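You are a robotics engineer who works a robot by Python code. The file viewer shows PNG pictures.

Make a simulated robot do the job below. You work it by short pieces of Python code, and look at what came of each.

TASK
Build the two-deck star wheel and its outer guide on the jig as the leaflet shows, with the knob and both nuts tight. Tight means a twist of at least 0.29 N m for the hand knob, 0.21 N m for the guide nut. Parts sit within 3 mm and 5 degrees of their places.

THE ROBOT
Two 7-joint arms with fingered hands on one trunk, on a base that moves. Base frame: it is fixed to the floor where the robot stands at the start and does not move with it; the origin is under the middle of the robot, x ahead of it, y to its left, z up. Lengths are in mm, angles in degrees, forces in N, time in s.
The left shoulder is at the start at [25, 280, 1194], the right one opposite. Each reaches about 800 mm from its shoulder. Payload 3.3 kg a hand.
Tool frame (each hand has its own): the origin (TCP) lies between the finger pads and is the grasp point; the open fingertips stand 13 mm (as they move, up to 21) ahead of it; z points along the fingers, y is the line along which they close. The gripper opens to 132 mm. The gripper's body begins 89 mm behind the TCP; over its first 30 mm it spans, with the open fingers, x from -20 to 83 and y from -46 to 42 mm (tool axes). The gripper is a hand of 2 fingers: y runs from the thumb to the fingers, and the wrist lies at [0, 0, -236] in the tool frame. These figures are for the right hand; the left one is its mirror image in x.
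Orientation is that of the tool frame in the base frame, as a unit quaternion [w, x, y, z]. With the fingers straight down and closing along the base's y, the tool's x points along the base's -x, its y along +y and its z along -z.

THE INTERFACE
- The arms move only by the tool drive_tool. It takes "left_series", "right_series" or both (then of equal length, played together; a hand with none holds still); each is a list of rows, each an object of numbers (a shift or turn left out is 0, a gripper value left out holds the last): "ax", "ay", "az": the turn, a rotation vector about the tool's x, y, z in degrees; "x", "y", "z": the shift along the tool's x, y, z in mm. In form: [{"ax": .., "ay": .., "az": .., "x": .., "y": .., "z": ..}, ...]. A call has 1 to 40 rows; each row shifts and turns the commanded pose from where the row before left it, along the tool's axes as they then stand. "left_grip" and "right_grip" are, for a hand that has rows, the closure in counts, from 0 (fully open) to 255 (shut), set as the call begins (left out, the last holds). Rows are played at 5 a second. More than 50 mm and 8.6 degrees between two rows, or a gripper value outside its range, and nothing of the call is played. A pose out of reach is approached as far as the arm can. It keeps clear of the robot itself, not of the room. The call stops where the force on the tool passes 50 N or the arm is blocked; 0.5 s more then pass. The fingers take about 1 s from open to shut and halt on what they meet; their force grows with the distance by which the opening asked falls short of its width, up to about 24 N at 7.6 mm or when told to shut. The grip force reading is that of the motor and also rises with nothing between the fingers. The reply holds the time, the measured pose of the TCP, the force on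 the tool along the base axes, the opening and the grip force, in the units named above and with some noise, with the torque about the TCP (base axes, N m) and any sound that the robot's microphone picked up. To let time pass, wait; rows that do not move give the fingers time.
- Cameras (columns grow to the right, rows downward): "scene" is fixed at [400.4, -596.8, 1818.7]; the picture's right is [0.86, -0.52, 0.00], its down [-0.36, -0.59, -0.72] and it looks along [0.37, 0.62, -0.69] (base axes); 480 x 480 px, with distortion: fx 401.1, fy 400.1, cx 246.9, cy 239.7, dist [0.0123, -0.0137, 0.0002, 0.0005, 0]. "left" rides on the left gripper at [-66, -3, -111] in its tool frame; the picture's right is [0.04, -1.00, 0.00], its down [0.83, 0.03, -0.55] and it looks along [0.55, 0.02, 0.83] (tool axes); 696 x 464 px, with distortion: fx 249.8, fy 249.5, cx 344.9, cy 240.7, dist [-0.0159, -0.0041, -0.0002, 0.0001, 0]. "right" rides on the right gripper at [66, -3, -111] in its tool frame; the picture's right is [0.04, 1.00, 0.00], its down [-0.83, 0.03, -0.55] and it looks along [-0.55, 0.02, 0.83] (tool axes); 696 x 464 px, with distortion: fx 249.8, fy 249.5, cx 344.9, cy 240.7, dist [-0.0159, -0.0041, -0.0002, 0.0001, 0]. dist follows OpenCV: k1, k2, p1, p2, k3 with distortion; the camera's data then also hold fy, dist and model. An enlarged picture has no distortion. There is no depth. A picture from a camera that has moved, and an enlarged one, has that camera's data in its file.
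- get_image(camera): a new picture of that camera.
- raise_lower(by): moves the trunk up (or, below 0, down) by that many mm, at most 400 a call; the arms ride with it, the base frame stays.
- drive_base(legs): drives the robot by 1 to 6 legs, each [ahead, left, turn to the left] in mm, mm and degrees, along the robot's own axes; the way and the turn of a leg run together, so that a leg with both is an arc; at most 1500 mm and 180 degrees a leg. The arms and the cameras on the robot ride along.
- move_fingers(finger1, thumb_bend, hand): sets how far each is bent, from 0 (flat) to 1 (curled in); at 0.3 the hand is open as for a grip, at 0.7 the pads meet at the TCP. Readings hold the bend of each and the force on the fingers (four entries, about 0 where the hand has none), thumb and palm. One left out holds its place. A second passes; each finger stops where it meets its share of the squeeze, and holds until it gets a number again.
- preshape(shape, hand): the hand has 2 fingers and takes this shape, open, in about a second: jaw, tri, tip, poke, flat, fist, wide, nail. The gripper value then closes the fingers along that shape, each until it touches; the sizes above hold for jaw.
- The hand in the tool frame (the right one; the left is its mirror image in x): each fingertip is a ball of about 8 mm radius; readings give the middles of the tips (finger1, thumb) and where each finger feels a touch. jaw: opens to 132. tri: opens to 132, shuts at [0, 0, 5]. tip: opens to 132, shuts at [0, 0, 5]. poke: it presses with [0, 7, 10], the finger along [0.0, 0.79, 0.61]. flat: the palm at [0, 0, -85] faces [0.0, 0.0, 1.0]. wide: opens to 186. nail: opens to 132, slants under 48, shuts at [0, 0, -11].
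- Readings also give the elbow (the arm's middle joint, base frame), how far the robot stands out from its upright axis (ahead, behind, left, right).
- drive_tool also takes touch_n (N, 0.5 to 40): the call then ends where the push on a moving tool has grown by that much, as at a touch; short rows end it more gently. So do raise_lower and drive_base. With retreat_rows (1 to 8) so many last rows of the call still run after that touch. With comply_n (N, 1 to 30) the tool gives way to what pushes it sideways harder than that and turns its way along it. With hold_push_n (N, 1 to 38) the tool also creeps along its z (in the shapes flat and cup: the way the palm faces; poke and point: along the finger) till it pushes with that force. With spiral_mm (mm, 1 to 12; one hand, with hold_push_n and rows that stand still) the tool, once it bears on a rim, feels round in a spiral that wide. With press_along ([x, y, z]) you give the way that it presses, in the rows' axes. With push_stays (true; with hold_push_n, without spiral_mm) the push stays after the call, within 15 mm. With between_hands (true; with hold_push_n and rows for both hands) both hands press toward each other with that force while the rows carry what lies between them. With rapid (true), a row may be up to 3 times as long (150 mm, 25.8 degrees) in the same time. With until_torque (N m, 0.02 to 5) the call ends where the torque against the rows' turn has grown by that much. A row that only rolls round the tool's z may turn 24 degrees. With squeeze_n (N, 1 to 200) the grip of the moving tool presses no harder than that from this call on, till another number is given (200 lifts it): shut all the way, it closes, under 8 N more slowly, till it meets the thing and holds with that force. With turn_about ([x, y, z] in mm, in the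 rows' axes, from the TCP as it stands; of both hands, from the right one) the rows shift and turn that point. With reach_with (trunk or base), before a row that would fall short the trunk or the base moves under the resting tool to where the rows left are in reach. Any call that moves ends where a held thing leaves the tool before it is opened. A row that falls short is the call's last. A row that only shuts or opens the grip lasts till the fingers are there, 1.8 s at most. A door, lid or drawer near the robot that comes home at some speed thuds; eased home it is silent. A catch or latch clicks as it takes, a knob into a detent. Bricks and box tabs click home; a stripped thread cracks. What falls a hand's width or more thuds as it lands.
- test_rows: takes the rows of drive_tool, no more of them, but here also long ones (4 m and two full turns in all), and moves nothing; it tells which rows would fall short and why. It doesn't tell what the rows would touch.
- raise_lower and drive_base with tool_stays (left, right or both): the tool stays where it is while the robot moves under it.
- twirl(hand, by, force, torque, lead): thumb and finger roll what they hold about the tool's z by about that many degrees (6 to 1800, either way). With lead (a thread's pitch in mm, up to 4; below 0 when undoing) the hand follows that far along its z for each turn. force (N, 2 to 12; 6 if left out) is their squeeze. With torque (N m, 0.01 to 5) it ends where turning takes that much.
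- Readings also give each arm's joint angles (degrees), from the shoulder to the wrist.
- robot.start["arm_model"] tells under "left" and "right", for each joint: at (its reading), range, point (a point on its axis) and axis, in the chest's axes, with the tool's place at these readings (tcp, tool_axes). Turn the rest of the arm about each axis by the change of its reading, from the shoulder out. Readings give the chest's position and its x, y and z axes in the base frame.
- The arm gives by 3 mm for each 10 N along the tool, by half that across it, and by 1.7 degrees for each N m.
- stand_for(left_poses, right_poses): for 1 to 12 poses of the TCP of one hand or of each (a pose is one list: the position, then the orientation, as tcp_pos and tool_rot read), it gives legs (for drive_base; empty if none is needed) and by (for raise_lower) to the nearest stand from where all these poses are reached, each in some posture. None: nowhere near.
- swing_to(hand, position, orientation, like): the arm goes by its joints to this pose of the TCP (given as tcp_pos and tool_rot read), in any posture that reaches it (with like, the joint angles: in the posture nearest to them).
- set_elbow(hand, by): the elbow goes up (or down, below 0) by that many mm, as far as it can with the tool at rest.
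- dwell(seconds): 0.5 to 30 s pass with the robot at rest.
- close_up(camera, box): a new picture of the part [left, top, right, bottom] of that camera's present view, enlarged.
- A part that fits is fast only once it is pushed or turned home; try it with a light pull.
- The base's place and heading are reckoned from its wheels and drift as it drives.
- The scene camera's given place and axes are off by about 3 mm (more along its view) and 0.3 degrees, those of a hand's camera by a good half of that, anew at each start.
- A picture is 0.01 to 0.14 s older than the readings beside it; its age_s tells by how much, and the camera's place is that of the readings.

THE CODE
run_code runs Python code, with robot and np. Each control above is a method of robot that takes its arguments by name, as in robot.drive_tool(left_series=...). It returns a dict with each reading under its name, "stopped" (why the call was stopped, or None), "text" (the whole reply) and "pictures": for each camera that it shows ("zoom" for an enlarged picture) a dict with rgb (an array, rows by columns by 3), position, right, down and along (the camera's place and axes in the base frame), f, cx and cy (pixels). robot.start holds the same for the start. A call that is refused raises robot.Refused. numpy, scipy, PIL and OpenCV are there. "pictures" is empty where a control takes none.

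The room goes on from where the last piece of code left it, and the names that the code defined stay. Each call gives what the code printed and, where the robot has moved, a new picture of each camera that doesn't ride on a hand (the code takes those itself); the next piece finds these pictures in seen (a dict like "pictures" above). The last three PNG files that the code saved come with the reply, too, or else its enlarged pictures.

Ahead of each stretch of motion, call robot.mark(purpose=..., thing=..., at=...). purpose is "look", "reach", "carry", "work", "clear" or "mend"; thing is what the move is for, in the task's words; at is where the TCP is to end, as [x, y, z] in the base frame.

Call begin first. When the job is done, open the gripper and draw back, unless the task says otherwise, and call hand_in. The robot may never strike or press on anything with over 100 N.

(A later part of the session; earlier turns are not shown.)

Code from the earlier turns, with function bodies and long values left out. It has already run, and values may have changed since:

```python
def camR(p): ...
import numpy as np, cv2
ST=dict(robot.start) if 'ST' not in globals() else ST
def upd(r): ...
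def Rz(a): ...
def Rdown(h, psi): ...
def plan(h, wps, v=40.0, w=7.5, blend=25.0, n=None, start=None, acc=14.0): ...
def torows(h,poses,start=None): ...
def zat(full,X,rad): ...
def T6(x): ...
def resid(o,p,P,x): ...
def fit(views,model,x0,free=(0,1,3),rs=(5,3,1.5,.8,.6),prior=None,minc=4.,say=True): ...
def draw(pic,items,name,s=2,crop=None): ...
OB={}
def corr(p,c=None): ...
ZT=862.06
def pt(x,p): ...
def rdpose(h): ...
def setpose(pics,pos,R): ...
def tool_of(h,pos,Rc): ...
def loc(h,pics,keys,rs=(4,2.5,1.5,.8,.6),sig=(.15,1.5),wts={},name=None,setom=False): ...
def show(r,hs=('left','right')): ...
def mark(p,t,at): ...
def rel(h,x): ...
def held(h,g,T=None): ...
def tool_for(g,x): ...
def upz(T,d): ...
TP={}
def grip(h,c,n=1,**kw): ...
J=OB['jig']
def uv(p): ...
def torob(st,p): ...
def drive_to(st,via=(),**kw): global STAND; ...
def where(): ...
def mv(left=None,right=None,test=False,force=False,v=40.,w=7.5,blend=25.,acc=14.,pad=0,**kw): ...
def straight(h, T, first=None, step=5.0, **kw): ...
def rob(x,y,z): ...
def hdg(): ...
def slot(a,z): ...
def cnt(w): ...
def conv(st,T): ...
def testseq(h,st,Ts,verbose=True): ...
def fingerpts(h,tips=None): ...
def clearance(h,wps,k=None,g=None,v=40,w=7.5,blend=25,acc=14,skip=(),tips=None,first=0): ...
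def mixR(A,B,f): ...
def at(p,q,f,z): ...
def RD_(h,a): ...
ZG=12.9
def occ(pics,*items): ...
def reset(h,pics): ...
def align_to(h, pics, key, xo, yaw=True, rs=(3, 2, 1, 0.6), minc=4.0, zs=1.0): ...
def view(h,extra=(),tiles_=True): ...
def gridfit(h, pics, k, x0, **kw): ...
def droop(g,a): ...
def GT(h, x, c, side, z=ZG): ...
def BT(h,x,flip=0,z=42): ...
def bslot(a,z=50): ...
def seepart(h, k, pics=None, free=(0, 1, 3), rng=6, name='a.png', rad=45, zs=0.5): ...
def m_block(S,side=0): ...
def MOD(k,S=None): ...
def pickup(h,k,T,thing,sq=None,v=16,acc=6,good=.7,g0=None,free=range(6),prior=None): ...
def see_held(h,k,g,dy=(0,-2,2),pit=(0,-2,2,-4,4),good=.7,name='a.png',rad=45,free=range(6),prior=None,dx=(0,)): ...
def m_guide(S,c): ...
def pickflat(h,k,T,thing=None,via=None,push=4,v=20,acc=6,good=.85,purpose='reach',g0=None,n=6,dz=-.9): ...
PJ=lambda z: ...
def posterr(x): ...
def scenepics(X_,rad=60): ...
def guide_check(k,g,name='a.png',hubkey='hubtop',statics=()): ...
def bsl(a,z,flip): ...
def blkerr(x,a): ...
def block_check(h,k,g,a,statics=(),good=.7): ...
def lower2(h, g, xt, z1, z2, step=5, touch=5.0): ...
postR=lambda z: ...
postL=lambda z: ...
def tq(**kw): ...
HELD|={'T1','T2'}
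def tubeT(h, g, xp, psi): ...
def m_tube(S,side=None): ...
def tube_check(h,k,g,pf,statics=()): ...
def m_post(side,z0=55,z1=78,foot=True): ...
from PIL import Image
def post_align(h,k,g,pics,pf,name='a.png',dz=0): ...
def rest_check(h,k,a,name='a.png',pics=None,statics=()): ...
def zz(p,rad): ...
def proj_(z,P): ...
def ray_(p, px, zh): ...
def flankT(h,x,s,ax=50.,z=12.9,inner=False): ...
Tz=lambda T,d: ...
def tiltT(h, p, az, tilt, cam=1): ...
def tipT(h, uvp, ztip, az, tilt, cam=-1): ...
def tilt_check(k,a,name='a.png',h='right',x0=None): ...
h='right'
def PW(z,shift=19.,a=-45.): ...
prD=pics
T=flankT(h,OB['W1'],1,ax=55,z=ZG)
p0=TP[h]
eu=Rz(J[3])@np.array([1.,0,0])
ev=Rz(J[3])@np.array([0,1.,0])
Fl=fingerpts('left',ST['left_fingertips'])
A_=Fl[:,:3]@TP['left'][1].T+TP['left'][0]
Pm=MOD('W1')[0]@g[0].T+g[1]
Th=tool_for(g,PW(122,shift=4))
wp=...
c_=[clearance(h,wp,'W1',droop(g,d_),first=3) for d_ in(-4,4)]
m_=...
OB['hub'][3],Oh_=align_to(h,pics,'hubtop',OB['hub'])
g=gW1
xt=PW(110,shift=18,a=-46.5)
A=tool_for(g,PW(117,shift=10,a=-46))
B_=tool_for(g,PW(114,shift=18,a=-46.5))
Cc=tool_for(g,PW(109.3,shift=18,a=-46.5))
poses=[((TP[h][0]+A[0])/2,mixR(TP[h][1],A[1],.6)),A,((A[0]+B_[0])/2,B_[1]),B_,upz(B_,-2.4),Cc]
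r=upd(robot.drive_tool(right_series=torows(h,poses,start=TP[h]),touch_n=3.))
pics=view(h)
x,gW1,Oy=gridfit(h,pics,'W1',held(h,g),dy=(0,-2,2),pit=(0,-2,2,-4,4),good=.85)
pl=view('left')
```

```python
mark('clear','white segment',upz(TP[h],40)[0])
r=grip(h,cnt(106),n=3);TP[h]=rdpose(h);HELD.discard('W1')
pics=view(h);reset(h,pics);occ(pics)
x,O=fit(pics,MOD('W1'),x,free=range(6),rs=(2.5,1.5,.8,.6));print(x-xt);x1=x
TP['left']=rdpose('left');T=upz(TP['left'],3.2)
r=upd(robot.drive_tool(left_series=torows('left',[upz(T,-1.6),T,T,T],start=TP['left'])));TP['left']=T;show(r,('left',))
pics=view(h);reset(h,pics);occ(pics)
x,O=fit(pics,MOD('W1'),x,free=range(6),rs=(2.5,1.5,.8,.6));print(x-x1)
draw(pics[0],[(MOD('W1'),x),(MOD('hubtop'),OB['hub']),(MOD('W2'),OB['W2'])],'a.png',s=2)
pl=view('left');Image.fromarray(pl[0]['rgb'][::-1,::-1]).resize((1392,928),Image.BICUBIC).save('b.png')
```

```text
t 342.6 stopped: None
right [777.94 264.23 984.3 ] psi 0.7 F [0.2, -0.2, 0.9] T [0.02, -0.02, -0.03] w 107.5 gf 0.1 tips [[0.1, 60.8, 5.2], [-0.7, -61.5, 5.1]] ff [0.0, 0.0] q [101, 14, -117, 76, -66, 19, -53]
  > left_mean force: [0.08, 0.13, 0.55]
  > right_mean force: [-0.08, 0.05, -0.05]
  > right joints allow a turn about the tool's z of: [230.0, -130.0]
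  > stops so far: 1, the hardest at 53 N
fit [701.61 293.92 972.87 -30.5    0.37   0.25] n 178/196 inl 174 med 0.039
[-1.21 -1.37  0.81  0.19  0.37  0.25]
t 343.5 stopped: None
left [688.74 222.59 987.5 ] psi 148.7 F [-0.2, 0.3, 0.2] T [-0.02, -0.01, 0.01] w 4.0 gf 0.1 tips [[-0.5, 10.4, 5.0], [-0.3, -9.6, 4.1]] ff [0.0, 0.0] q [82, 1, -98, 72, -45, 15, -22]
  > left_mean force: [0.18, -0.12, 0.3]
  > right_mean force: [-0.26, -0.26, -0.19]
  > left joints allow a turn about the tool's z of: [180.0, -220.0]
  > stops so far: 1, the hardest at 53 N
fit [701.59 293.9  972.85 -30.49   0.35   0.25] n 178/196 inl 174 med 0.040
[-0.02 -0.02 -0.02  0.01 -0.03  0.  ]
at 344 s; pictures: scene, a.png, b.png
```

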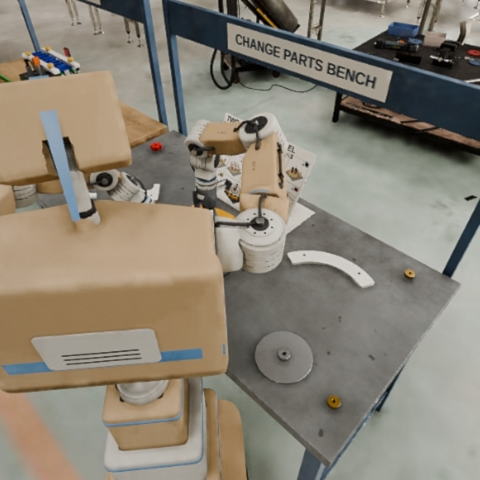

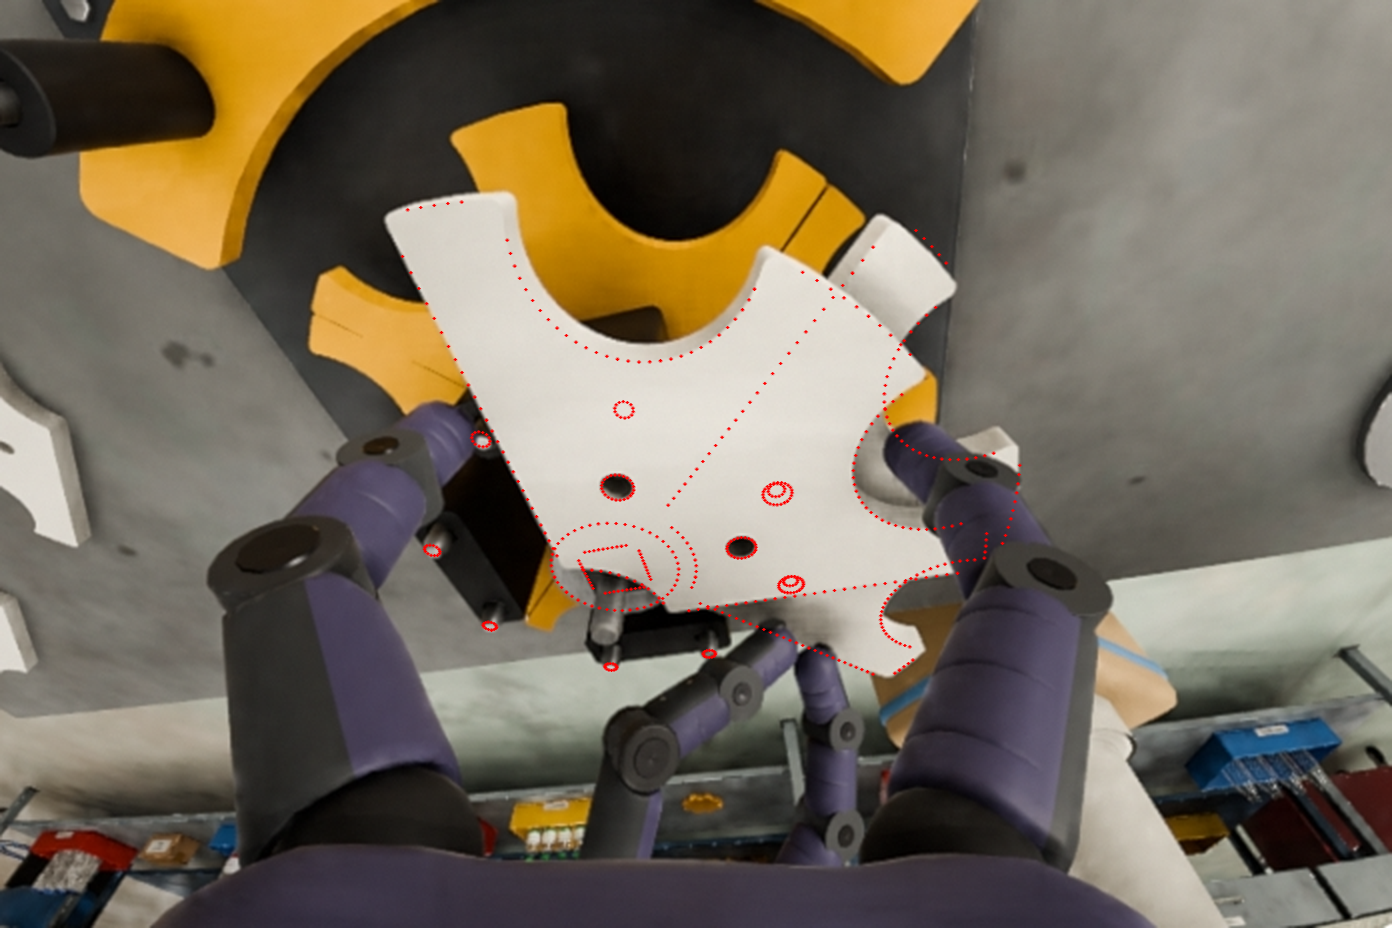

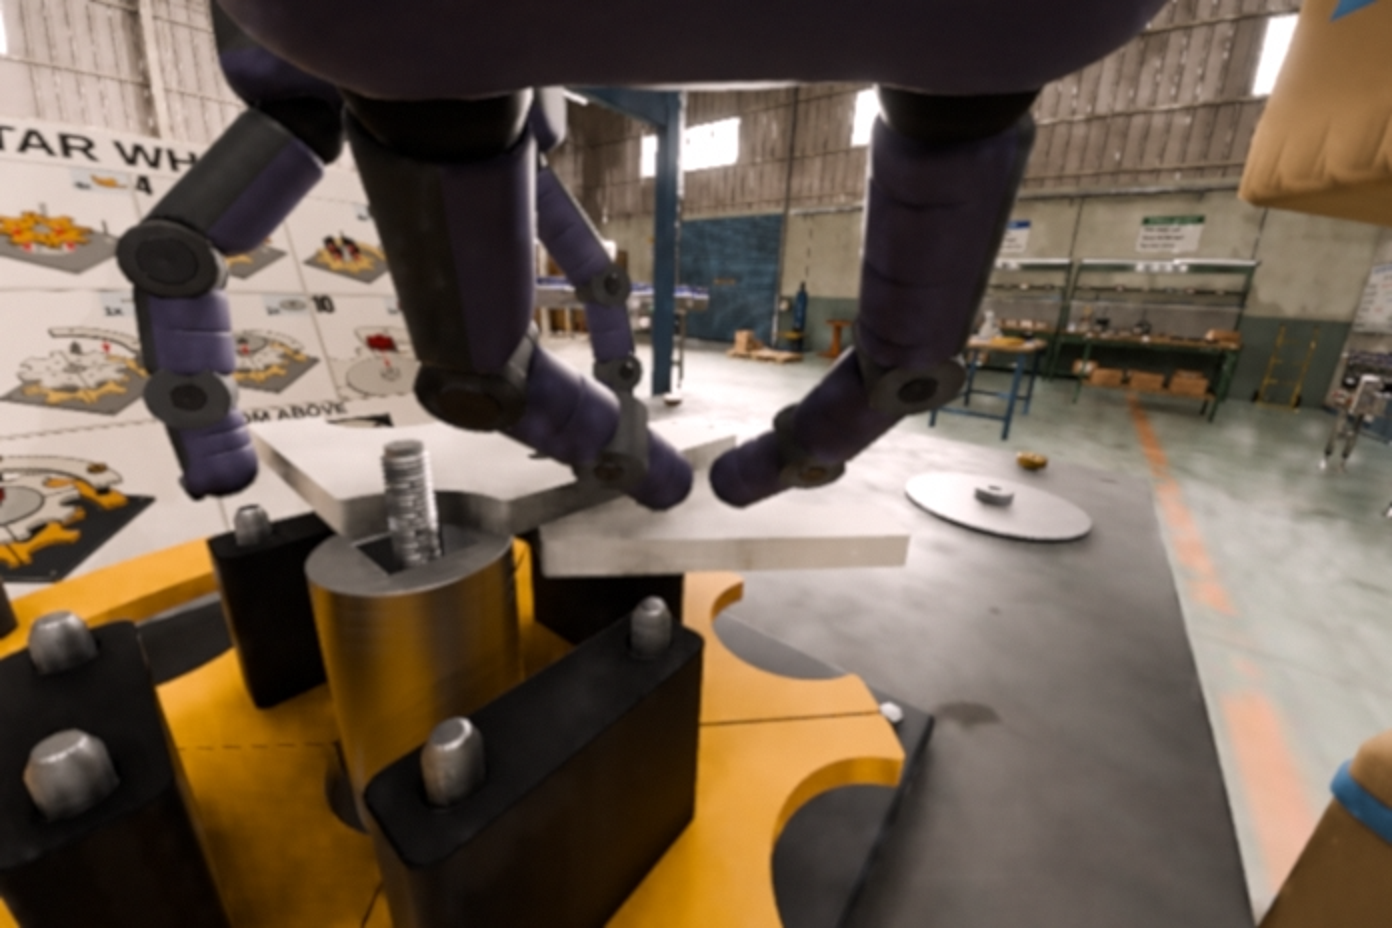

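```python
x[2]=ZT+110;x[4:]=0;OB['W1']=x.copy();print(uv(x[:3]),x[3]-J[3])
xd,Od=fit(prD,MOD('disc'),OB['disc'],free=(0,1),rs=(3,2,1,.6));print(xd-OB['disc'])
def discT(h,xy,zu,az,tilt,cam,zc=14.):
    # fingertip ball centres zc over the disc's underside, which is at height zu
    p,R=tiltT(h,np.r_[xy[:2],ZT+zu+zc],az,tilt,cam);return p-R@np.array([0,0,5.]),R
def brief(t):
    import re
    return 'ok' if 'every row is in reach' in t and 'short' not in t else re.sub(r'.*fall short: ','',t)[:75]
def seqR(st,az,tilt,cam,azp=None):
    h='right';azp=az if azp is None else azp
    D0=discT(h,OB['disc'],0,azp,tilt,cam);H0=discT(h,OB['hub'],124,az,tilt,cam);a=conv(st,upz(D0,70));U=upz(TP[h],50)
    sgn=-1 if cam==1 else 0
    mid=(rob(420,-330,160),Rdown(h,hdg()+(-170 if cam==1 else -80)))
    Ts=[U,mid,a]+[conv(st,T) for T in [D0,upz(D0,60),(at(D0[0],H0[0],.5,160),mixR(D0[1],H0[1],.5)),upz(H0,25),H0]]
    return brief(testseq(h,None,Ts,verbose=False))
def seqL(st,k,a):
    h='left';T=flankT(h,OB[k],-1,ax=64);P=flankT(h,slot(a,100),-1,ax=64);o=Rz(OB['hub'][3]+a)@np.array([1.,0,0]);S=(P[0]+o*68+[0,0,11],P[1])
    mid=(rob(380,400,150),Rdown(h,hdg()+60));c=conv(st,upz(T,45));q=torob(st,uv(T[0]));q2=torob(st,uv(S[0]))
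    Ts=[upz(TP[h],50),mid,c,conv(st,T),c,(rob(350,380,130),conv(st,(T[0],mixR(T[1],P[1],.5)))[1])]+[conv(st,t) for t in [S,upz(P,11),P,upz(P,45)]]
    return brief(testseq(h,None,Ts,verbose=False))
for st in[(-390,-70,0),(-400,-20,-10),(-420,10,-18),(-380,-40,-6)]:
    st=np.array(st,float);print(st,[torob(st,p).round() for p in[(0,0),uv(OB['disc'][:3]),(-152,19),(19,152),(58,380),(-55,567)]])
    print('  L',seqL(st,'W3',180),'|',seqL(st,'W4',90))
    for az in(-90,-110):
        print('  R',az,[seqR(st,az,35,cam) for cam in(1,-1)])
```

```text
[-13.88  11.75] -45.84115970707642
fit [ 767.9  -179.75  862.06   -0.67    0.      0.  ] n 122/150 inl 79 med 0.196
[-2.41 -0.8   0.    0.    0.    0.  ]
[-390.  -70.    0.] [array([390.,  70.]), array([ 317., -392.]), array([238.,  89.]), array([409., 222.]), array([448., 450.]), array([335., 637.])]
  L ok | row 3, 4, 5, 6 (row 3: joint 3, 7 at its end (1 is at the shoulder); short 
  R -90 ['row 7, 8 (row 7: the arm would meet the other arm; short by 78.0 mm and 0.0', 'row 7, 8 (row 7: the arm would meet the other arm; short by 38.0 mm and 0.0']
  R -110 ['row 7, 8 (row 7: joint 5, 7 at its end (1 is at the shoulder); short by 211', 'row 7, 8 (row 7: the arm would meet the other arm; short by 32.0 mm and 0.0']
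[-400.  -20.  -10.] [array([390.,  89.]), array([ 399., -379.]), array([237.,  81.]), array([383., 242.]), array([382., 473.]), array([238., 638.])]
  L ok | row 3, 4, 5, 6 (row 3: joint 7 at its end (1 is at the shoulder); short by 
  R -90 ['row 7, 8 (row 7: the arm would meet the other arm; short by 105.0 mm and 0.', 'row 7, 8 (row 7: the arm would meet the other arm; short by 57.0 mm and 0.0']
  R -110 ['row 7, 8 (row 7: the arm would meet the other arm; short by 102.0 mm and 0.', 'row 7, 8 (row 7: the arm would meet the other arm; short by 55.0 mm and 0.0']
[-420.   10.  -18.] [array([403., 120.]), array([ 476., -342.]), array([252.,  91.]), array([374., 271.]), array([340., 500.]), array([175., 643.])]
  L ok | row 3, 7, 8, 9, 10 (row 3: joint 7 at its end (1 is at the shoulder); short
  R -90 ['row 3, 4, 5, 7, 8 (row 3: joint 3 at its end (1 is at the shoulder); short ', 'row 3, 4, 5, 7, 8 (row 3: joint 3 at its end (1 is at the shoulder); short ']
  R -110 ['row 7, 8 (row 7: the arm would meet the other arm; short by 130.0 mm and 0.', 'row 7, 8 (row 7: the arm would meet the other arm; short by 85.0 mm and 0.0']
[-380.  -40.   -6.] [array([374.,  80.]), array([ 350., -388.]), array([221.,  83.]), array([377., 233.]), array([392., 463.]), array([260., 638.])]
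  L ok | row 3, 4, 5, 6 (row 3: joint 3, 7 at its end (1 is at the shoulder); short 
  R -90 ['row 7, 8 (row 7: the arm would meet the other arm; short by 86.0 mm and 0.0', 'row 7, 8 (row 7: the arm would meet the other arm; short by 47.0 mm and 0.0']
  R -110 ['row 7, 8 (row 7: joint 5, 7 at its end (1 is at the shoulder); short by 117', 'row 7, 8 (row 7: the arm would meet the other arm; short by 39.0 mm and 0.0']
at 344 s; pictures: scene
```

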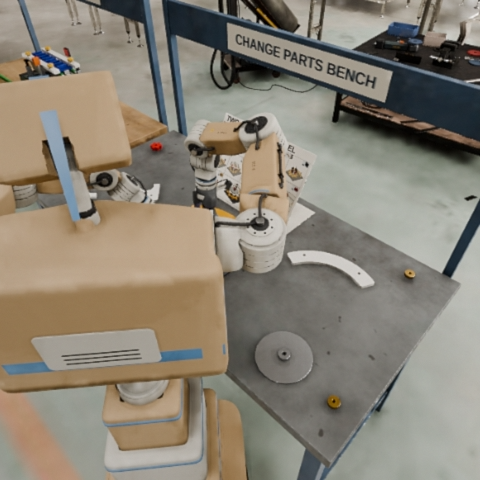

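```python
def test2(L,R,verbose=False):
    n=max(len(L),len(R));L=L+[L[-1]]*(n-len(L));R=R+[R[-1]]*(n-len(R))
    r=robot.test_rows(left_series=torows('left',L,start=TP['left']),right_series=torows('right',R,start=TP['right']))
    t=[l for l in r['text'].split('\n') if 'fingertips' not in l];return ' || '.join(l.replace(' would fall short','').replace(' (1 is at the shoulder)','')[:120] for l in t)
def both(st,az,tilt,cam,k,a,turn,azp=None):
    azp=az if azp is None else azp
    D0=discT('right',OB['disc'],0,azp,tilt,cam);H0=discT('right',OB['hub'],124,az,tilt,cam)
    mid=(rob(420,-330,160),Rdown('right',hdg()+(-170 if cam==1 else -80)))
    R=[upz(TP['right'],50),mid]+[conv(st,T) for T in [upz(D0,70),D0,upz(D0,60),(at(D0[0],H0[0],.5,160),mixR(D0[1],H0[1],.5)),upz(H0,25),H0]]
    h='left';T=flankT(h,OB[k],-1,ax=64);P=flankT(h,slot(a,100),-1,ax=64);o=Rz(OB['hub'][3]+a)@np.array([1.,0,0]);S=(P[0]+o*62+[0,0,11],P[1])
    c=conv(st,upz(T,45));m1=(rob(380,400,150),Rdown(h,hdg()+(200 if turn else 60)));m2=(rob(350,380,130),Rdown(h,hdg()+(240 if turn else 70)))
    L=[upz(TP[h],50),m1,c,conv(st,T),c,m2,m2,m2]+[conv(st,t) for t in [S,upz(P,11),P,upz(P,45)]]
    return test2(L,R)
for st in[(-390,-70,0),(-385,-70,5),(-400,-90,8)]:
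    st=np.array(st,float);print(st,[torob(st,p).round() for p in[(0,0),uv(OB['disc'][:3]),(-146,19),(19,146),(58,380),(-55,567)]])
    for cam in(1,-1):
        print('  ',cam,'W4',both(st,-85,35,cam,'W4',180,1));print('  ',cam,'W3',both(st,-85,35,cam,'W3',90,0))
```

```text
[-390.  -70.    0.] [array([390.,  70.]), array([ 317., -392.]), array([244.,  89.]), array([409., 216.]), array([448., 450.]), array([335., 637.])]
   1 W4 every row is in reach
   1 W3 every row is in reach
   -1 W4 every row is in reach
   -1 W3 every row is in reach
[-385.  -70.    5.] [array([390.,  36.]), array([ 277., -418.]), array([246.,  68.]), array([421., 180.]), array([481., 410.]), array([384., 606.])]
   1 W4 every row is in reach
   1 W3 left hand: row 4 (row 4: joint 3 at its end; short by 23.0 mm and 0.0 degrees; another posture of the arm reaches the la
   -1 W4 every row is in reach
   -1 W3 left hand: row 4 (row 4: joint 3 at its end; short by 23.0 mm and 0.0 degrees; another posture of the arm reaches the la
[-400.  -90.    8.] [array([409.,  33.]), array([ 272., -414.]), array([267.,  73.]), array([448., 175.]), array([519., 402.]), array([433., 603.])]
   1 W4 left hand: row 4, 5 (row 4: joint 3 at its end; short by 34.0 mm and 0.0 degrees; another posture of the arm reaches the
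   1 W3 left hand: row 3, 4, 5 (row 3: joint 3 at its end; short by 35.0 mm and 0.0 degrees; another posture of the arm reaches 
   -1 W4 left hand: row 4, 5 (row 4: joint 3 at its end; short by 34.0 mm and 0.0 degrees; another posture of the arm reaches the
   -1 W3 left hand: row 3, 4, 5 (row 3: joint 3 at its end; short by 35.0 mm and 0.0 degrees; another posture of the arm reaches
at 344 s; pictures: scene
```

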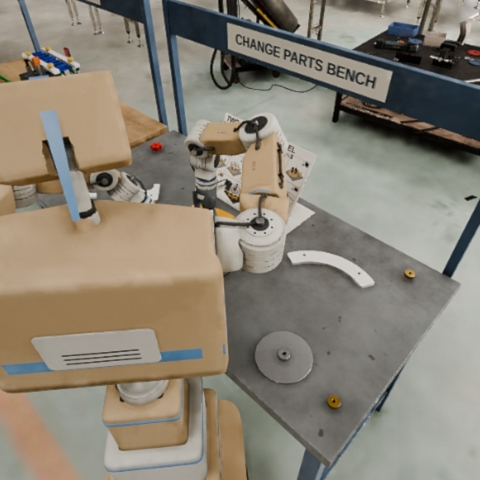

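```python
for st0 in[(-383,-62,1),(-378,-55,2)]:
    for d in[(0,0,0),(-7,-7,2),(7,7,-2),(-7,7,-2),(7,-7,2),(7,7,2)]:
        st=np.array(st0,float)+d;print(st,both(st,-85,35,1,'W4',180,1)[:100],'##',both(st,-85,35,1,'W3',90,0)[:100])
```

```text
[-383.  -62.    1.] every row is in reach ## every row is in reach
[-390.  -69.    3.] every row is in reach ## left hand: row 4 (row 4: joint 3 at its end; short by 9.0 mm and 0.0 degrees; another posture of the
[-376.  -55.   -1.] every row is in reach ## every row is in reach
[-390.  -55.   -1.] every row is in reach ## every row is in reach
[-376.  -69.    3.] every row is in reach ## every row is in reach
[-376.  -55.    3.] every row is in reach ## every row is in reach
[-378.  -55.    2.] every row is in reach ## every row is in reach
[-385.  -62.    4.] every row is in reach ## every row is in reach
[-371.  -48.    0.] every row is in reach ## every row is in reach
[-385.  -48.    0.] every row is in reach ## every row is in reach
[-371.  -62.    4.] every row is in reach ## every row is in reach
[-371.  -48.    4.] every row is in reach ## every row is in reach
at 344 s; pictures: scene
```

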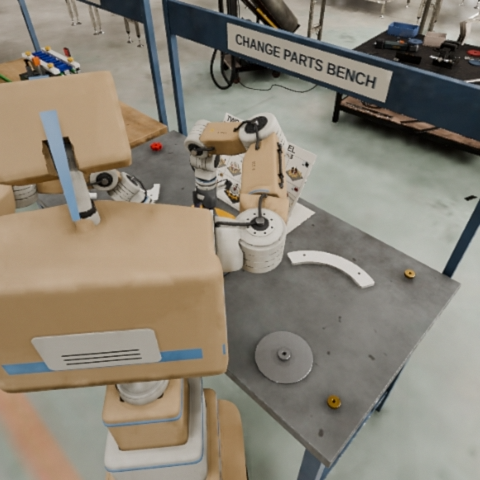

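```python
stD2=np.array([-380,-56,1.5]);TP['left']=rdpose('left');TP['right']=rdpose('right')
OB['disc'][:2]=(OB['disc'][:2]+xd[:2])/2
D0=discT('right',OB['disc'],0,-85,35,1);cR=conv(stD2,upz(D0,85))
T4=flankT('left',OB['W4'],-1,ax=64);cL=conv(stD2,upz(T4,80))
pR=TP['right'];pL=TP['left']
wr=[upz(pR,48),(rob(430,-300,172),Rdown('right',hdg()-130)),(rob(360,-380,140),mixR(Rdown('right',hdg()-210),cR[1],.3)),cR]
wl=[upz(pL,40),(rob(375,90,175),mixR(pL[1],Rdown('left',hdg()+135),.75)),(rob(385,330,150),Rdown('left',hdg()+220)),(rob(365,500,120),Rdown('left',hdg()+280)),cL]
print(clearance('right',wr,first=4),clearance('left',wl,first=4))
print(tq(left=wl,right=wr,v=44,w=8.3,acc=12,blend=18))
```

```text
clearance {'fingers': (34.7, 'W1', 4)}
clearance {'fingers': (46.2, 'pin', 4)}
34.7 46.2
(True, '37 rows; every row is in reach')
at 344 s; pictures: scene
```

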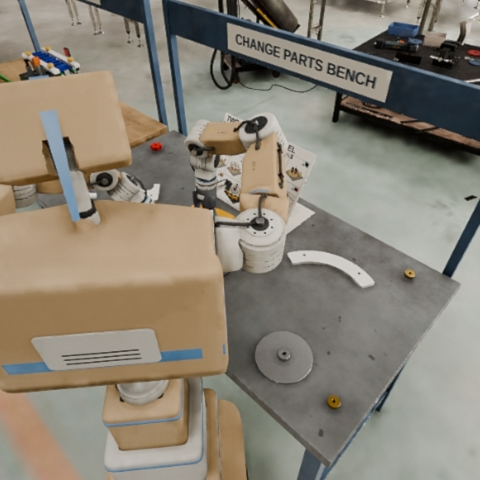

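```python
mark('clear','white segment',cR[0])
r=mv(left=wl,right=wr,v=44,w=8.3,acc=12,blend=18)
mark('reach','disc',D0[0])
drive_to(stD2)
pl=view('left');occ(pl);O=loc('left',pl,['W4','W3'],rs=(10,7,4,2.5,1.5,.8,.6),sig=(.5,8),setom=True,name='a.png');TP['right']=rdpose('right');print(where())
pr=view('right');reset('right',pr);occ(pr)
xd,Od=fit(pr,MOD('disc'),OB['disc'],free=(0,1),rs=(6,4,2,1,.6));print(xd-OB['disc'])
draw(pr[0],[(MOD('disc'),xd,Od[0])],'b.png',s=2)
```

```text
37 rows t 352.1 stopped: None
left [ 21.7  508.61 955.8 ] psi 38.8 F [1.1, 0.2, -0.3] T [-0.01, -0.01, -0.02] w 4.0 gf 0.0 tips [[-0.5, 10.4, 5.0], [-0.3, -9.6, 4.1]] ff [0.0, 0.0] q [98, 68, -119, 63, -72, 12, 150]
right [936.03  27.98 963.1 ] psi 157.9 F [1.0, -0.2, 0.3] T [0.0, 0.01, -0.01] w 107.4 gf 0.0 tips [[0.1, 60.8, 5.2], [-0.7, -61.5, 5.1]] ff [0.0, 0.0] q [91, 77, -113, 87, -63, 36, 99]
  > left joints allow a turn about the tool's z of: [330.0, -20.0]
  > right joints allow a turn about the tool's z of: [70.0, -270.0]
  > stops so far: 1, the hardest at 53 N
[[78.6, 194.0, -47.74]] now at [-384.04  -54.34    1.54]
t 354.8 stopped: None
left [510.89 816.65 955.  ] psi -8.7 F [-0.3, 0.3, -0.1] T [0.0, 0.02, 0.0] w 4.0 gf 0.0 tips [[-0.5, 10.4, 5.0], [-0.3, -9.6, 4.1]] ff [0.1, 0.0] q [98, 68, -119, 63, -72, 12, 150]
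right [ 769.34 -182.69  962.  ] psi 110.2 F [-0.1, 1.3, 0.0] T [0.0, 0.02, -0.02] w 107.4 gf 0.2 tips [[0.1, 60.8, 5.2], [-0.7, -61.5, 5.1]] ff [0.0, 0.0] q [91, 77, -113, 87, -63, 36, 99]
  > stops so far: 1, the hardest at 53 N
loc left [513.29 814.83 955.88] psi -8.89 lean [-0.04 -0.05] | -readings [ 2.85 -1.21  0.46] [ 0.04  0.07 -0.21] | -planned [ 2.4  -1.82  0.88] | {'W4': (131, 0.03), 'W3': (0, None)}
OM [-1.78 -4.63 -1.02]
[-383.91  -55.05    1.33]
fit [ 768.75 -181.89  862.06   -0.67    0.      0.  ] n 125/150 inl 58 med 0.273
[-0.36 -2.54  0.    0.    0.    0.  ]
at 355 s; pictures: scene, a.png, b.png
```

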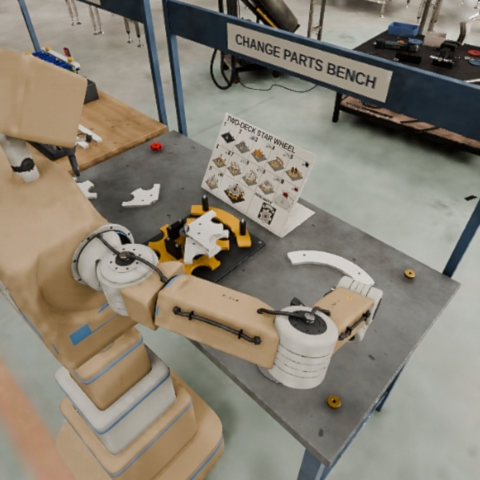

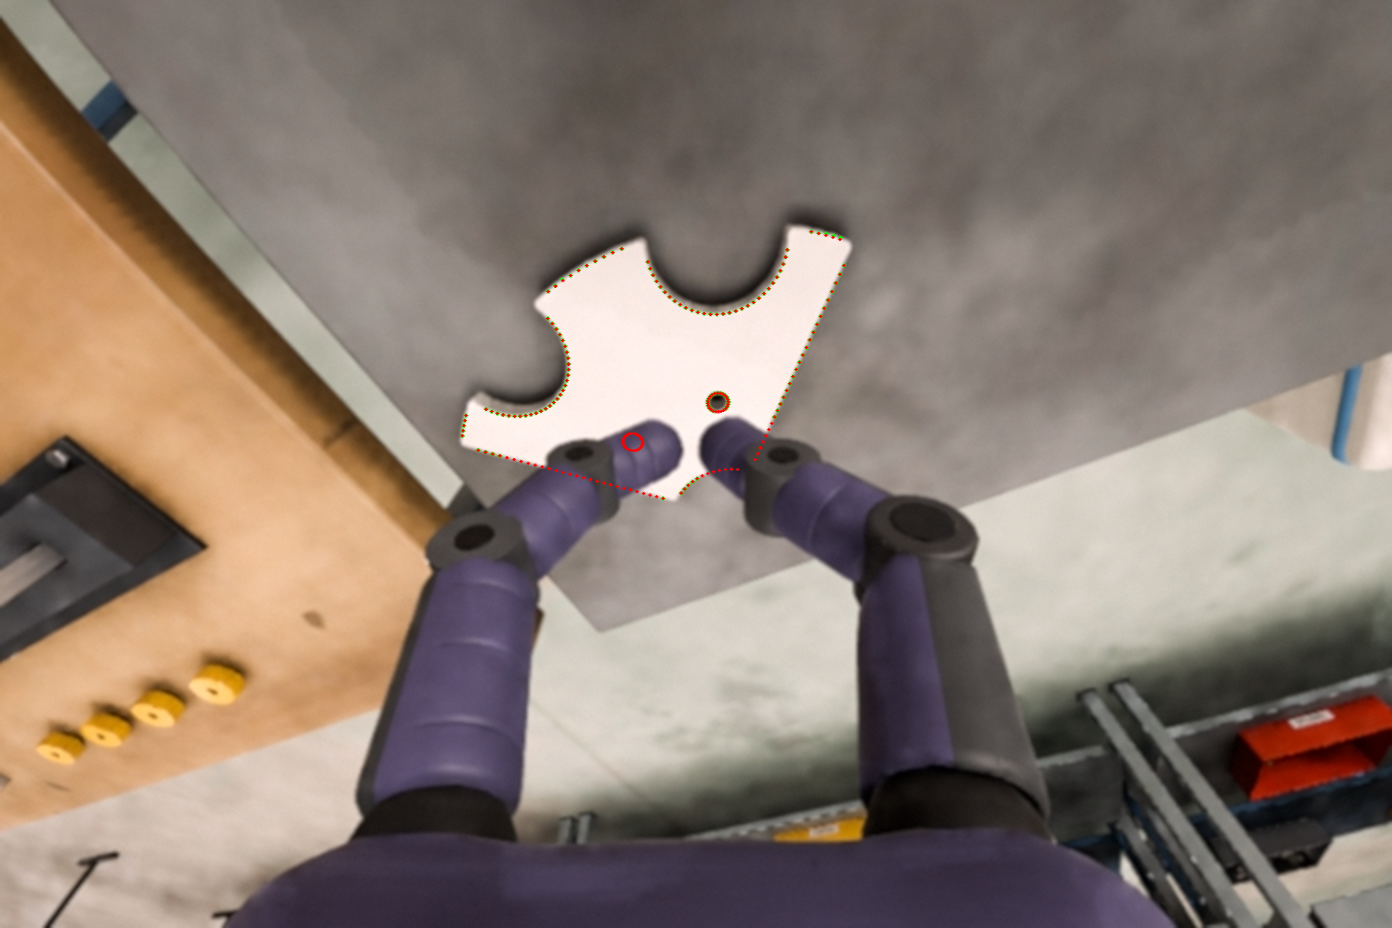

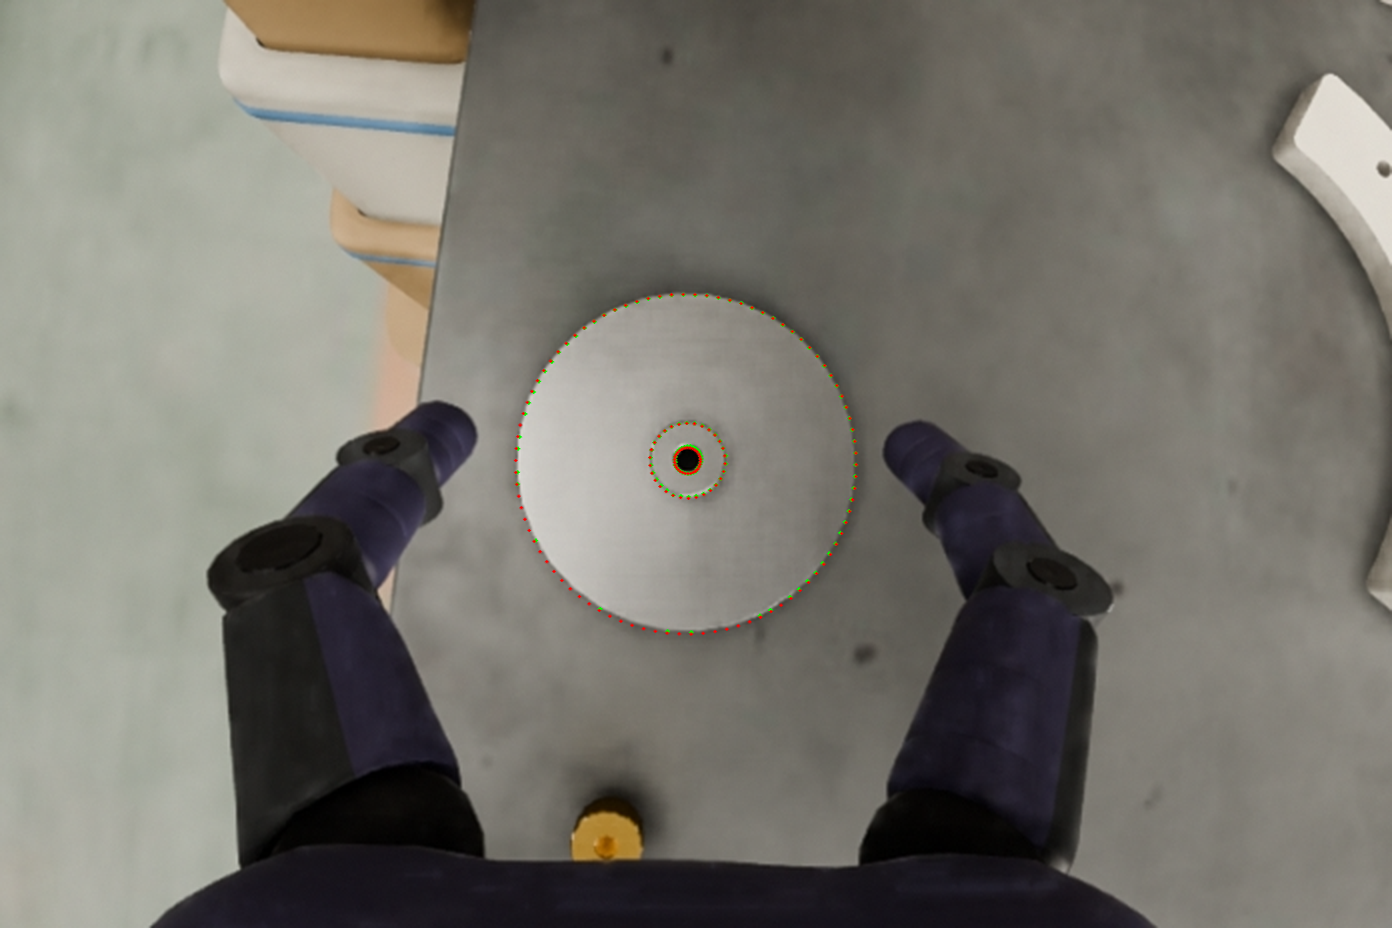

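```python
h='right'
xd,Od=fit(pr,MOD('disc'),xd,free=(0,1,2),rs=(2,1,.6),prior={2:1.});print(xd)
OB['disc'][:2]=xd[:2]
D0=discT(h,OB['disc'],0,-85,35,1,zc=16.)
r=mv(right=[upz(D0,14)],v=22,acc=7,right_grip=cnt(47))
pr=view(h);reset(h,pr);occ(pr)
xd,Od=fit(pr,MOD('disc'),OB['disc'],free=(0,1,2),rs=(3,2,1,.6),prior={2:1.});print(xd-OB['disc'])
z=zat(pr[0],pt(xd,[0,0,12]),40);setpose([z],pr[0]['position'],camR(pr[0]));draw(z,[(MOD('disc'),xd)],'a.png',s=1.5)
print([TP[h][0]+TP[h][1]@np.array(t)-xd[:3] for t in ST['right_fingertips']])
```

```text
fit [ 768.86 -181.18  860.1    -0.67    0.      0.  ] n 151/150 inl 127 med 0.124
[ 768.86 -181.18  860.1    -0.67    0.      0.  ]
7 rows t 356.5 stopped: None
right [ 770.53 -181.99  895.8 ] psi 110.0 F [0.2, 0.7, -0.1] T [-0.01, 0.0, -0.03] w 38.6 gf 0.0 tips [[-0.6, 21.1, 2.3], [0.2, -27.3, 3.6]] ff [0.1, 0.0] q [78, 70, -114, 79, -50, 37, 98]
  > right joints allow a turn about the tool's z of: [80.0, -280.0]
  > stops so far: 1, the hardest at 53 N
fit [ 769.24 -180.54  860.74   -0.67    0.      0.  ] n 128/150 inl 113 med 0.121
[ 0.37  0.64 -1.32  0.    0.    0.  ]
[array([21.05,  6.07, 33.39]), array([-24.87,  -9.27,  32.9 ])]
at 357 s; pictures: scene, a.png
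```

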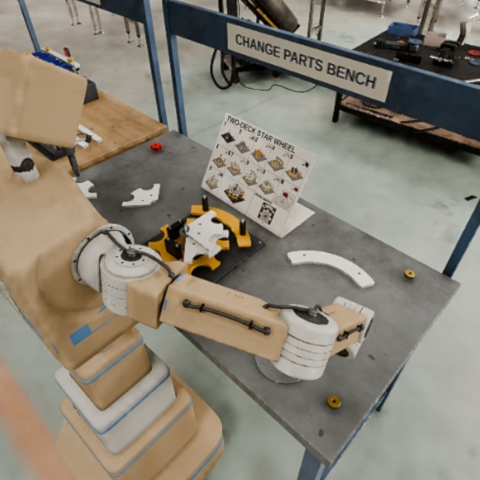

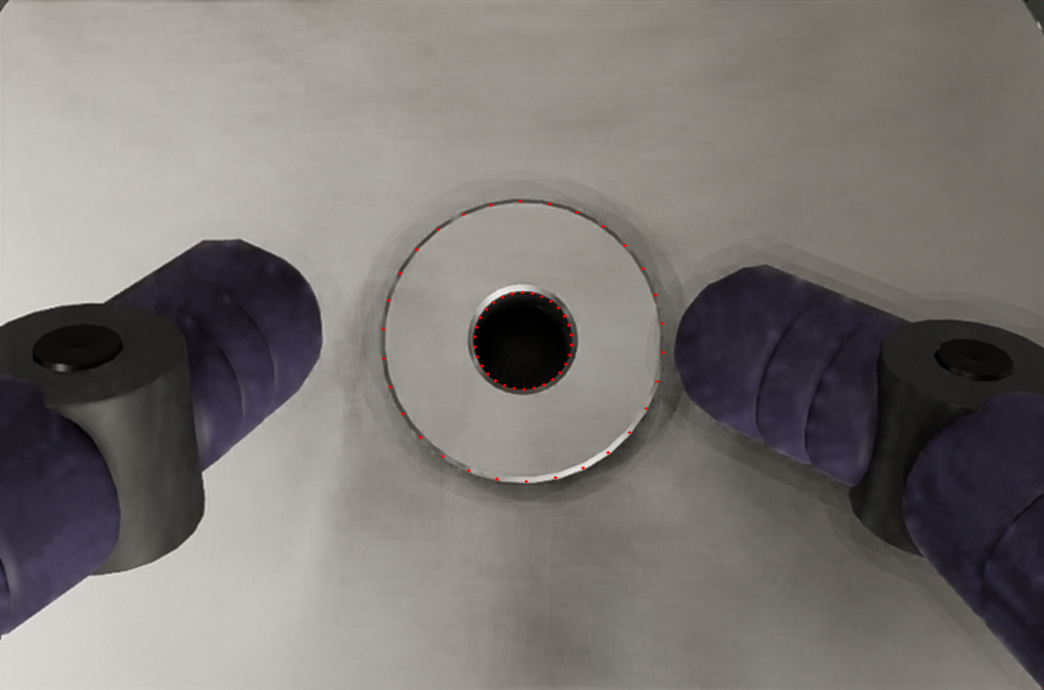

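```python
TP[h]=upz(TP[h],1.3);OB['disc'][:2]=xd[:2]
D0=discT(h,OB['disc'],0,-85,35,1,zc=14.)
r=straight(h,D0,first=upz(D0,17),step=3.5,touch_n=3.,right_grip=cnt(50))
print([TP[h][0]+TP[h][1]@np.array(t)-xd[:3] for t in ST['right_fingertips']])
pr=view(h);z=zat(pr[0],pt(xd,[0,0,12]),40);Image.fromarray(z['rgb']).save('a.png')
```

```text
t 358.6 stopped: stopped in row 6 (right hand): the force on the tool changed by as much as was asked; the commanded pose now lies on the row's line, as far along as the tool got
right [ 769.3  -183.67  880.  ] psi 110.4 F [-0.5, -1.3, 1.7] T [0.02, -0.08, 0.03] w 49.9 gf 0.0 tips [[-0.1, 32.4, 5.2], [0.1, -34.7, 5.5]] ff [2.1, 0.0] q [75, 69, -114, 76, -48, 38, 97]
  > right_touch: [[-5.3, 33.9, 14.1], -]
  > right joints allow a turn about the tool's z of: [80.0, -280.0]
  > stops so far: 1, the hardest at 53 N
  > stopped in row 6 (right hand): the force on the tool changed by as much as was asked; the commanded pose now lies on the row's line, as far along as the tool got
[array([29.4 , 10.91, 14.91]), array([-33.59, -12.22,  14.85])]
at 359 s; pictures: scene, a.png
```

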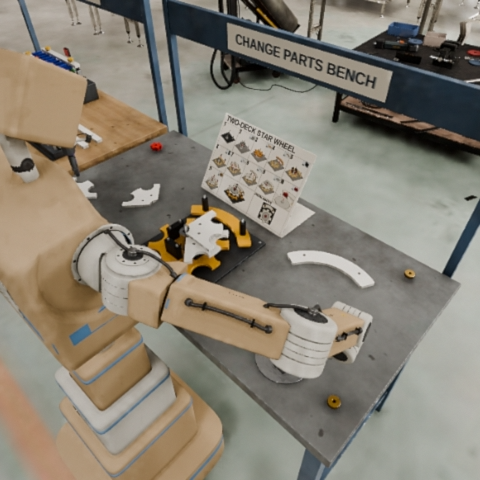

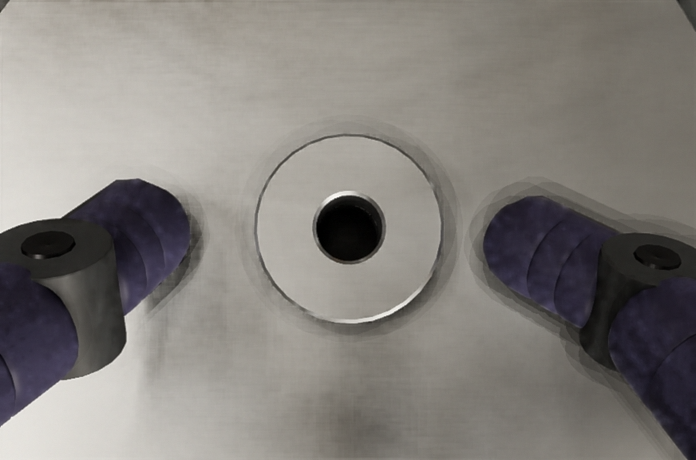

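```python
dn=(TP[h][1].T@np.array([0,0,-1.])).round(3).tolist()
r=grip(h,255,n=6,hold_push_n=4,press_along=dn)
if ST[h+'_grip_force']<21:r=grip(h,255)
def disc_held(h,x0,name='a.png',zs=None):
    pics=view(h);reset(h,pics);occ(pics);M=MOD('disc')
    best=None
    for d in[(0,0),(2,0),(-2,0),(0,2),(0,-2)]:
        x,O=fit(pics,M,x0+[d[0],d[1],0,0,0,0],free=(0,1,2,4,5),rs=(3,2,1,.6),say=False);n=(np.abs(resid(O[0],corr(pics[0]),M[0],x))<.2).sum()
        if best is None or n>best[0]:best=(n,x,O[0])
        if n>95:break
    n,x,O=best;TP[h]=tool_of(h,pics[0]['position'],camR(pics[0]));g=rel(h,x);R_,t_=T6(x)
    print('disc',x,'inl',n,'under %.1f'%(x[2]-ZT),'tips',[(R_.T@(TP[h][0]+TP[h][1]@np.array(t)-t_)).round(1) for t in ST[h+'_fingertips']])
    if name:draw(pics[0],[(M,x,O)],name,s=1.6)
    return x,g,pics
x,gD,pr=disc_held(h,OB['disc'],name=None);HELD.add('disc')
mark('carry','disc',discT(h,OB['hub'],124,-85,35,1)[0])
r=mv(right=[upz(TP[h],25)],v=10,acc=4,pad=2)
x,gD,pr=disc_held(h,held(h,gD))
```

```text
t 361.8 stopped: None
right [ 770.7  -183.59  879.6 ] psi 110.4 F [0.3, -0.3, 4.9] T [0.0, 0.01, 0.0] w 28.0 gf 24.0 tips [[-0.6, 22.7, 4.0], [-0.1, -19.4, 3.9]] ff [22.2, 23.2] q [75, 68, -114, 76, -48, 38, 97]
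  > left_mean force: [0.27, -0.09, -0.08]
  > right_mean force: [0.3, -0.33, 3.68]
  > right_touch: [[-0.1, 18.4, 5.9], [-0.1, -14.8, 4.9]]
  > right joints allow a turn about the tool's z of: [80.0, -280.0]
  > stops so far: 1, the hardest at 53 N
disc [ 770.05 -180.75  861.     -0.67   -0.01    0.12] inl 90 under -1.1 tips [array([20.9,  6.9, 15.5]), array([-18.4,  -8.1,  15.9])]
5 rows t 363.8 stopped: stopped in row 7 (right hand): the held thing left the tool; the commanded pose is now the measured one
right [ 769.9  -183.88  903.8 ] psi 110.4 F [-0.4, 1.2, 0.6] T [0.01, -0.01, 0.0] w 12.3 gf 24.0 tips [[0.7, 4.8, 0.8], [0.6, -6.2, 1.5]] ff [0.0, 0.1] q [79, 71, -112, 80, -53, 37, 97]
  > left_mean force: [0.25, 0.01, -0.02]
  > right_mean force: [-0.23, -0.33, -0.82]
  > right joints allow a turn about the tool's z of: [80.0, -280.0]
  > stops so far: 1, the hardest at 53 N
  > stopped in row 7 (right hand): the held thing left the tool; the commanded pose is now the measured one
disc [ 770.98 -181.28  880.07   -0.8     2.2     2.74] inl 16 under 18.0 tips [array([ 2.2,  1.1, 24.3]), array([-8.1, -2.6, 23.5])]
at 364 s; pictures: scene, a.png
```

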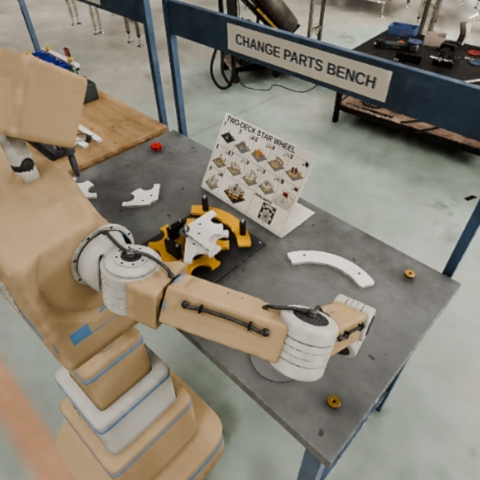

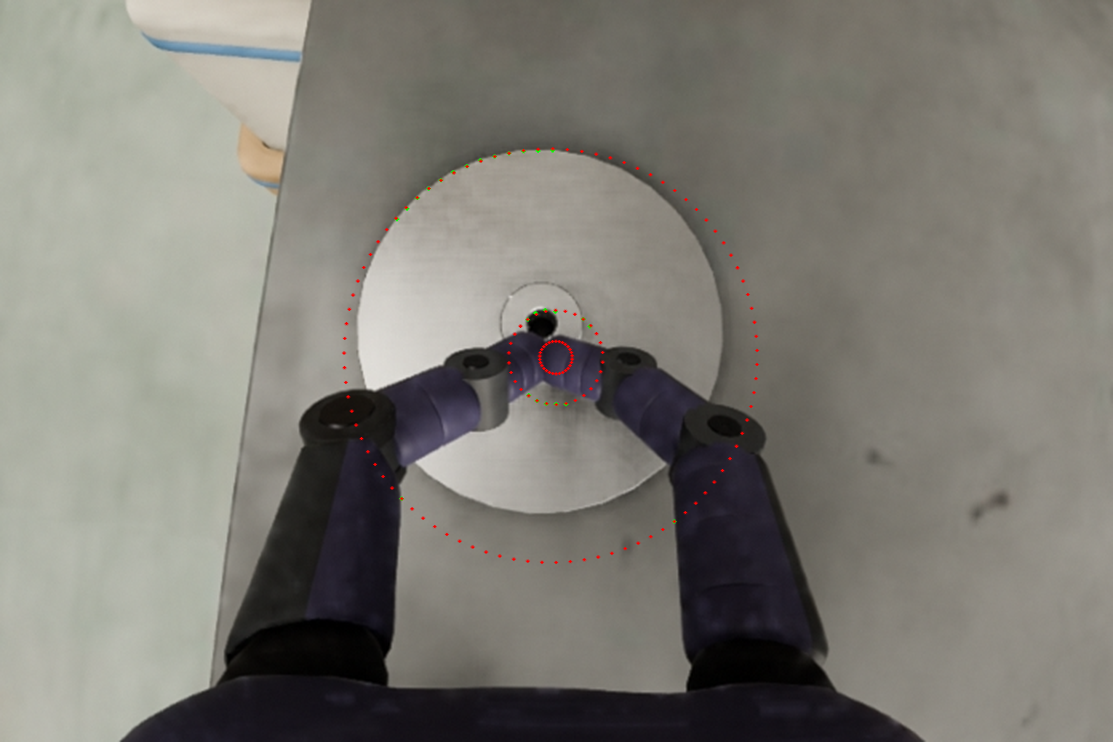

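```python
HELD.discard('disc');h='right';TP[h]=rdpose(h)
pr=view(h);reset(h,pr);occ(pr)
c=ray_(pr[0],(541/1.6,324/1.6),16);x0=OB['disc'].copy();x0[:2]=c[:2];x0[2]=ZT-1
xd,Od=fit(pr,MOD('disc'),x0,free=(0,1,2),rs=(4,2,1,.6),prior={2:1.});print(uv(xd[:3]),xd[:3]-OB['disc'][:3])
OB['disc'][:2]=xd[:2];draw(pr[0],[(MOD('disc'),xd,Od[0])],'a.png',s=1.6)
def both2(az,tilt,k,a,turn,azp=None):
    azp=az if azp is None else azp
    D0=discT('right',OB['disc'],0,azp,tilt,1,zc=13);H0=discT('right',OB['hub'],124,az,tilt,1,zc=13)
    R=[upz(D0,30),D0,upz(D0,60),(at(D0[0],H0[0],.5,160),mixR(D0[1],H0[1],.5)),upz(H0,25),H0]
    h='left';T=flankT(h,OB[k],-1,ax=64);P=flankT(h,slot(a,100),-1,ax=64);o=Rz(OB['hub'][3]+a)@np.array([1.,0,0]);S=(P[0]+o*62+[0,0,11],P[1])
    m2=(rob(350,380,130),Rdown(h,hdg()+(240 if turn else 180)))
    L=([upz(T,45),T,upz(T,45),m2,m2,m2] if turn else [m2,upz(T,45),T,upz(T,45),upz(T,45),upz(T,45)])+[S,upz(P,11),P,upz(P,45)]
    return test2(L,R)
TP['left']=rdpose('left')
for az in(-75,-90,-105,-120):
    for tl in(62,68):print(az,tl,both2(az,tl,'W4',180,1)[:130],'##',both2(az,tl,'W3',90,0)[:130])
```

```text
fit [ 761.62 -170.35  860.91   -0.67    0.      0.  ] n 102/150 inl 84 med 0.132
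[ -78.88 -451.82] [-7.61 10.19 -1.15]
-75 62 every row is in reach ## every row is in reach
-75 68 right hand: row 2 (row 2: the arm is stretched; short by 30.0 mm and 2.0 degrees; another posture of the arm reaches the ## right hand: row 2, 3 (row 2: the arm is stretched; short by 30.0 mm and 1.0 degrees; another posture of the arm reaches 
-90 62 every row is in reach ## every row is in reach
-90 68 every row is in reach ## every row is in reach
-105 62 every row is in reach ## every row is in reach
-105 68 every row is in reach ## every row is in reach
-120 62 every row is in reach ## every row is in reach
-120 68 every row is in reach ## every row is in reach
at 364 s; pictures: scene, a.png
```

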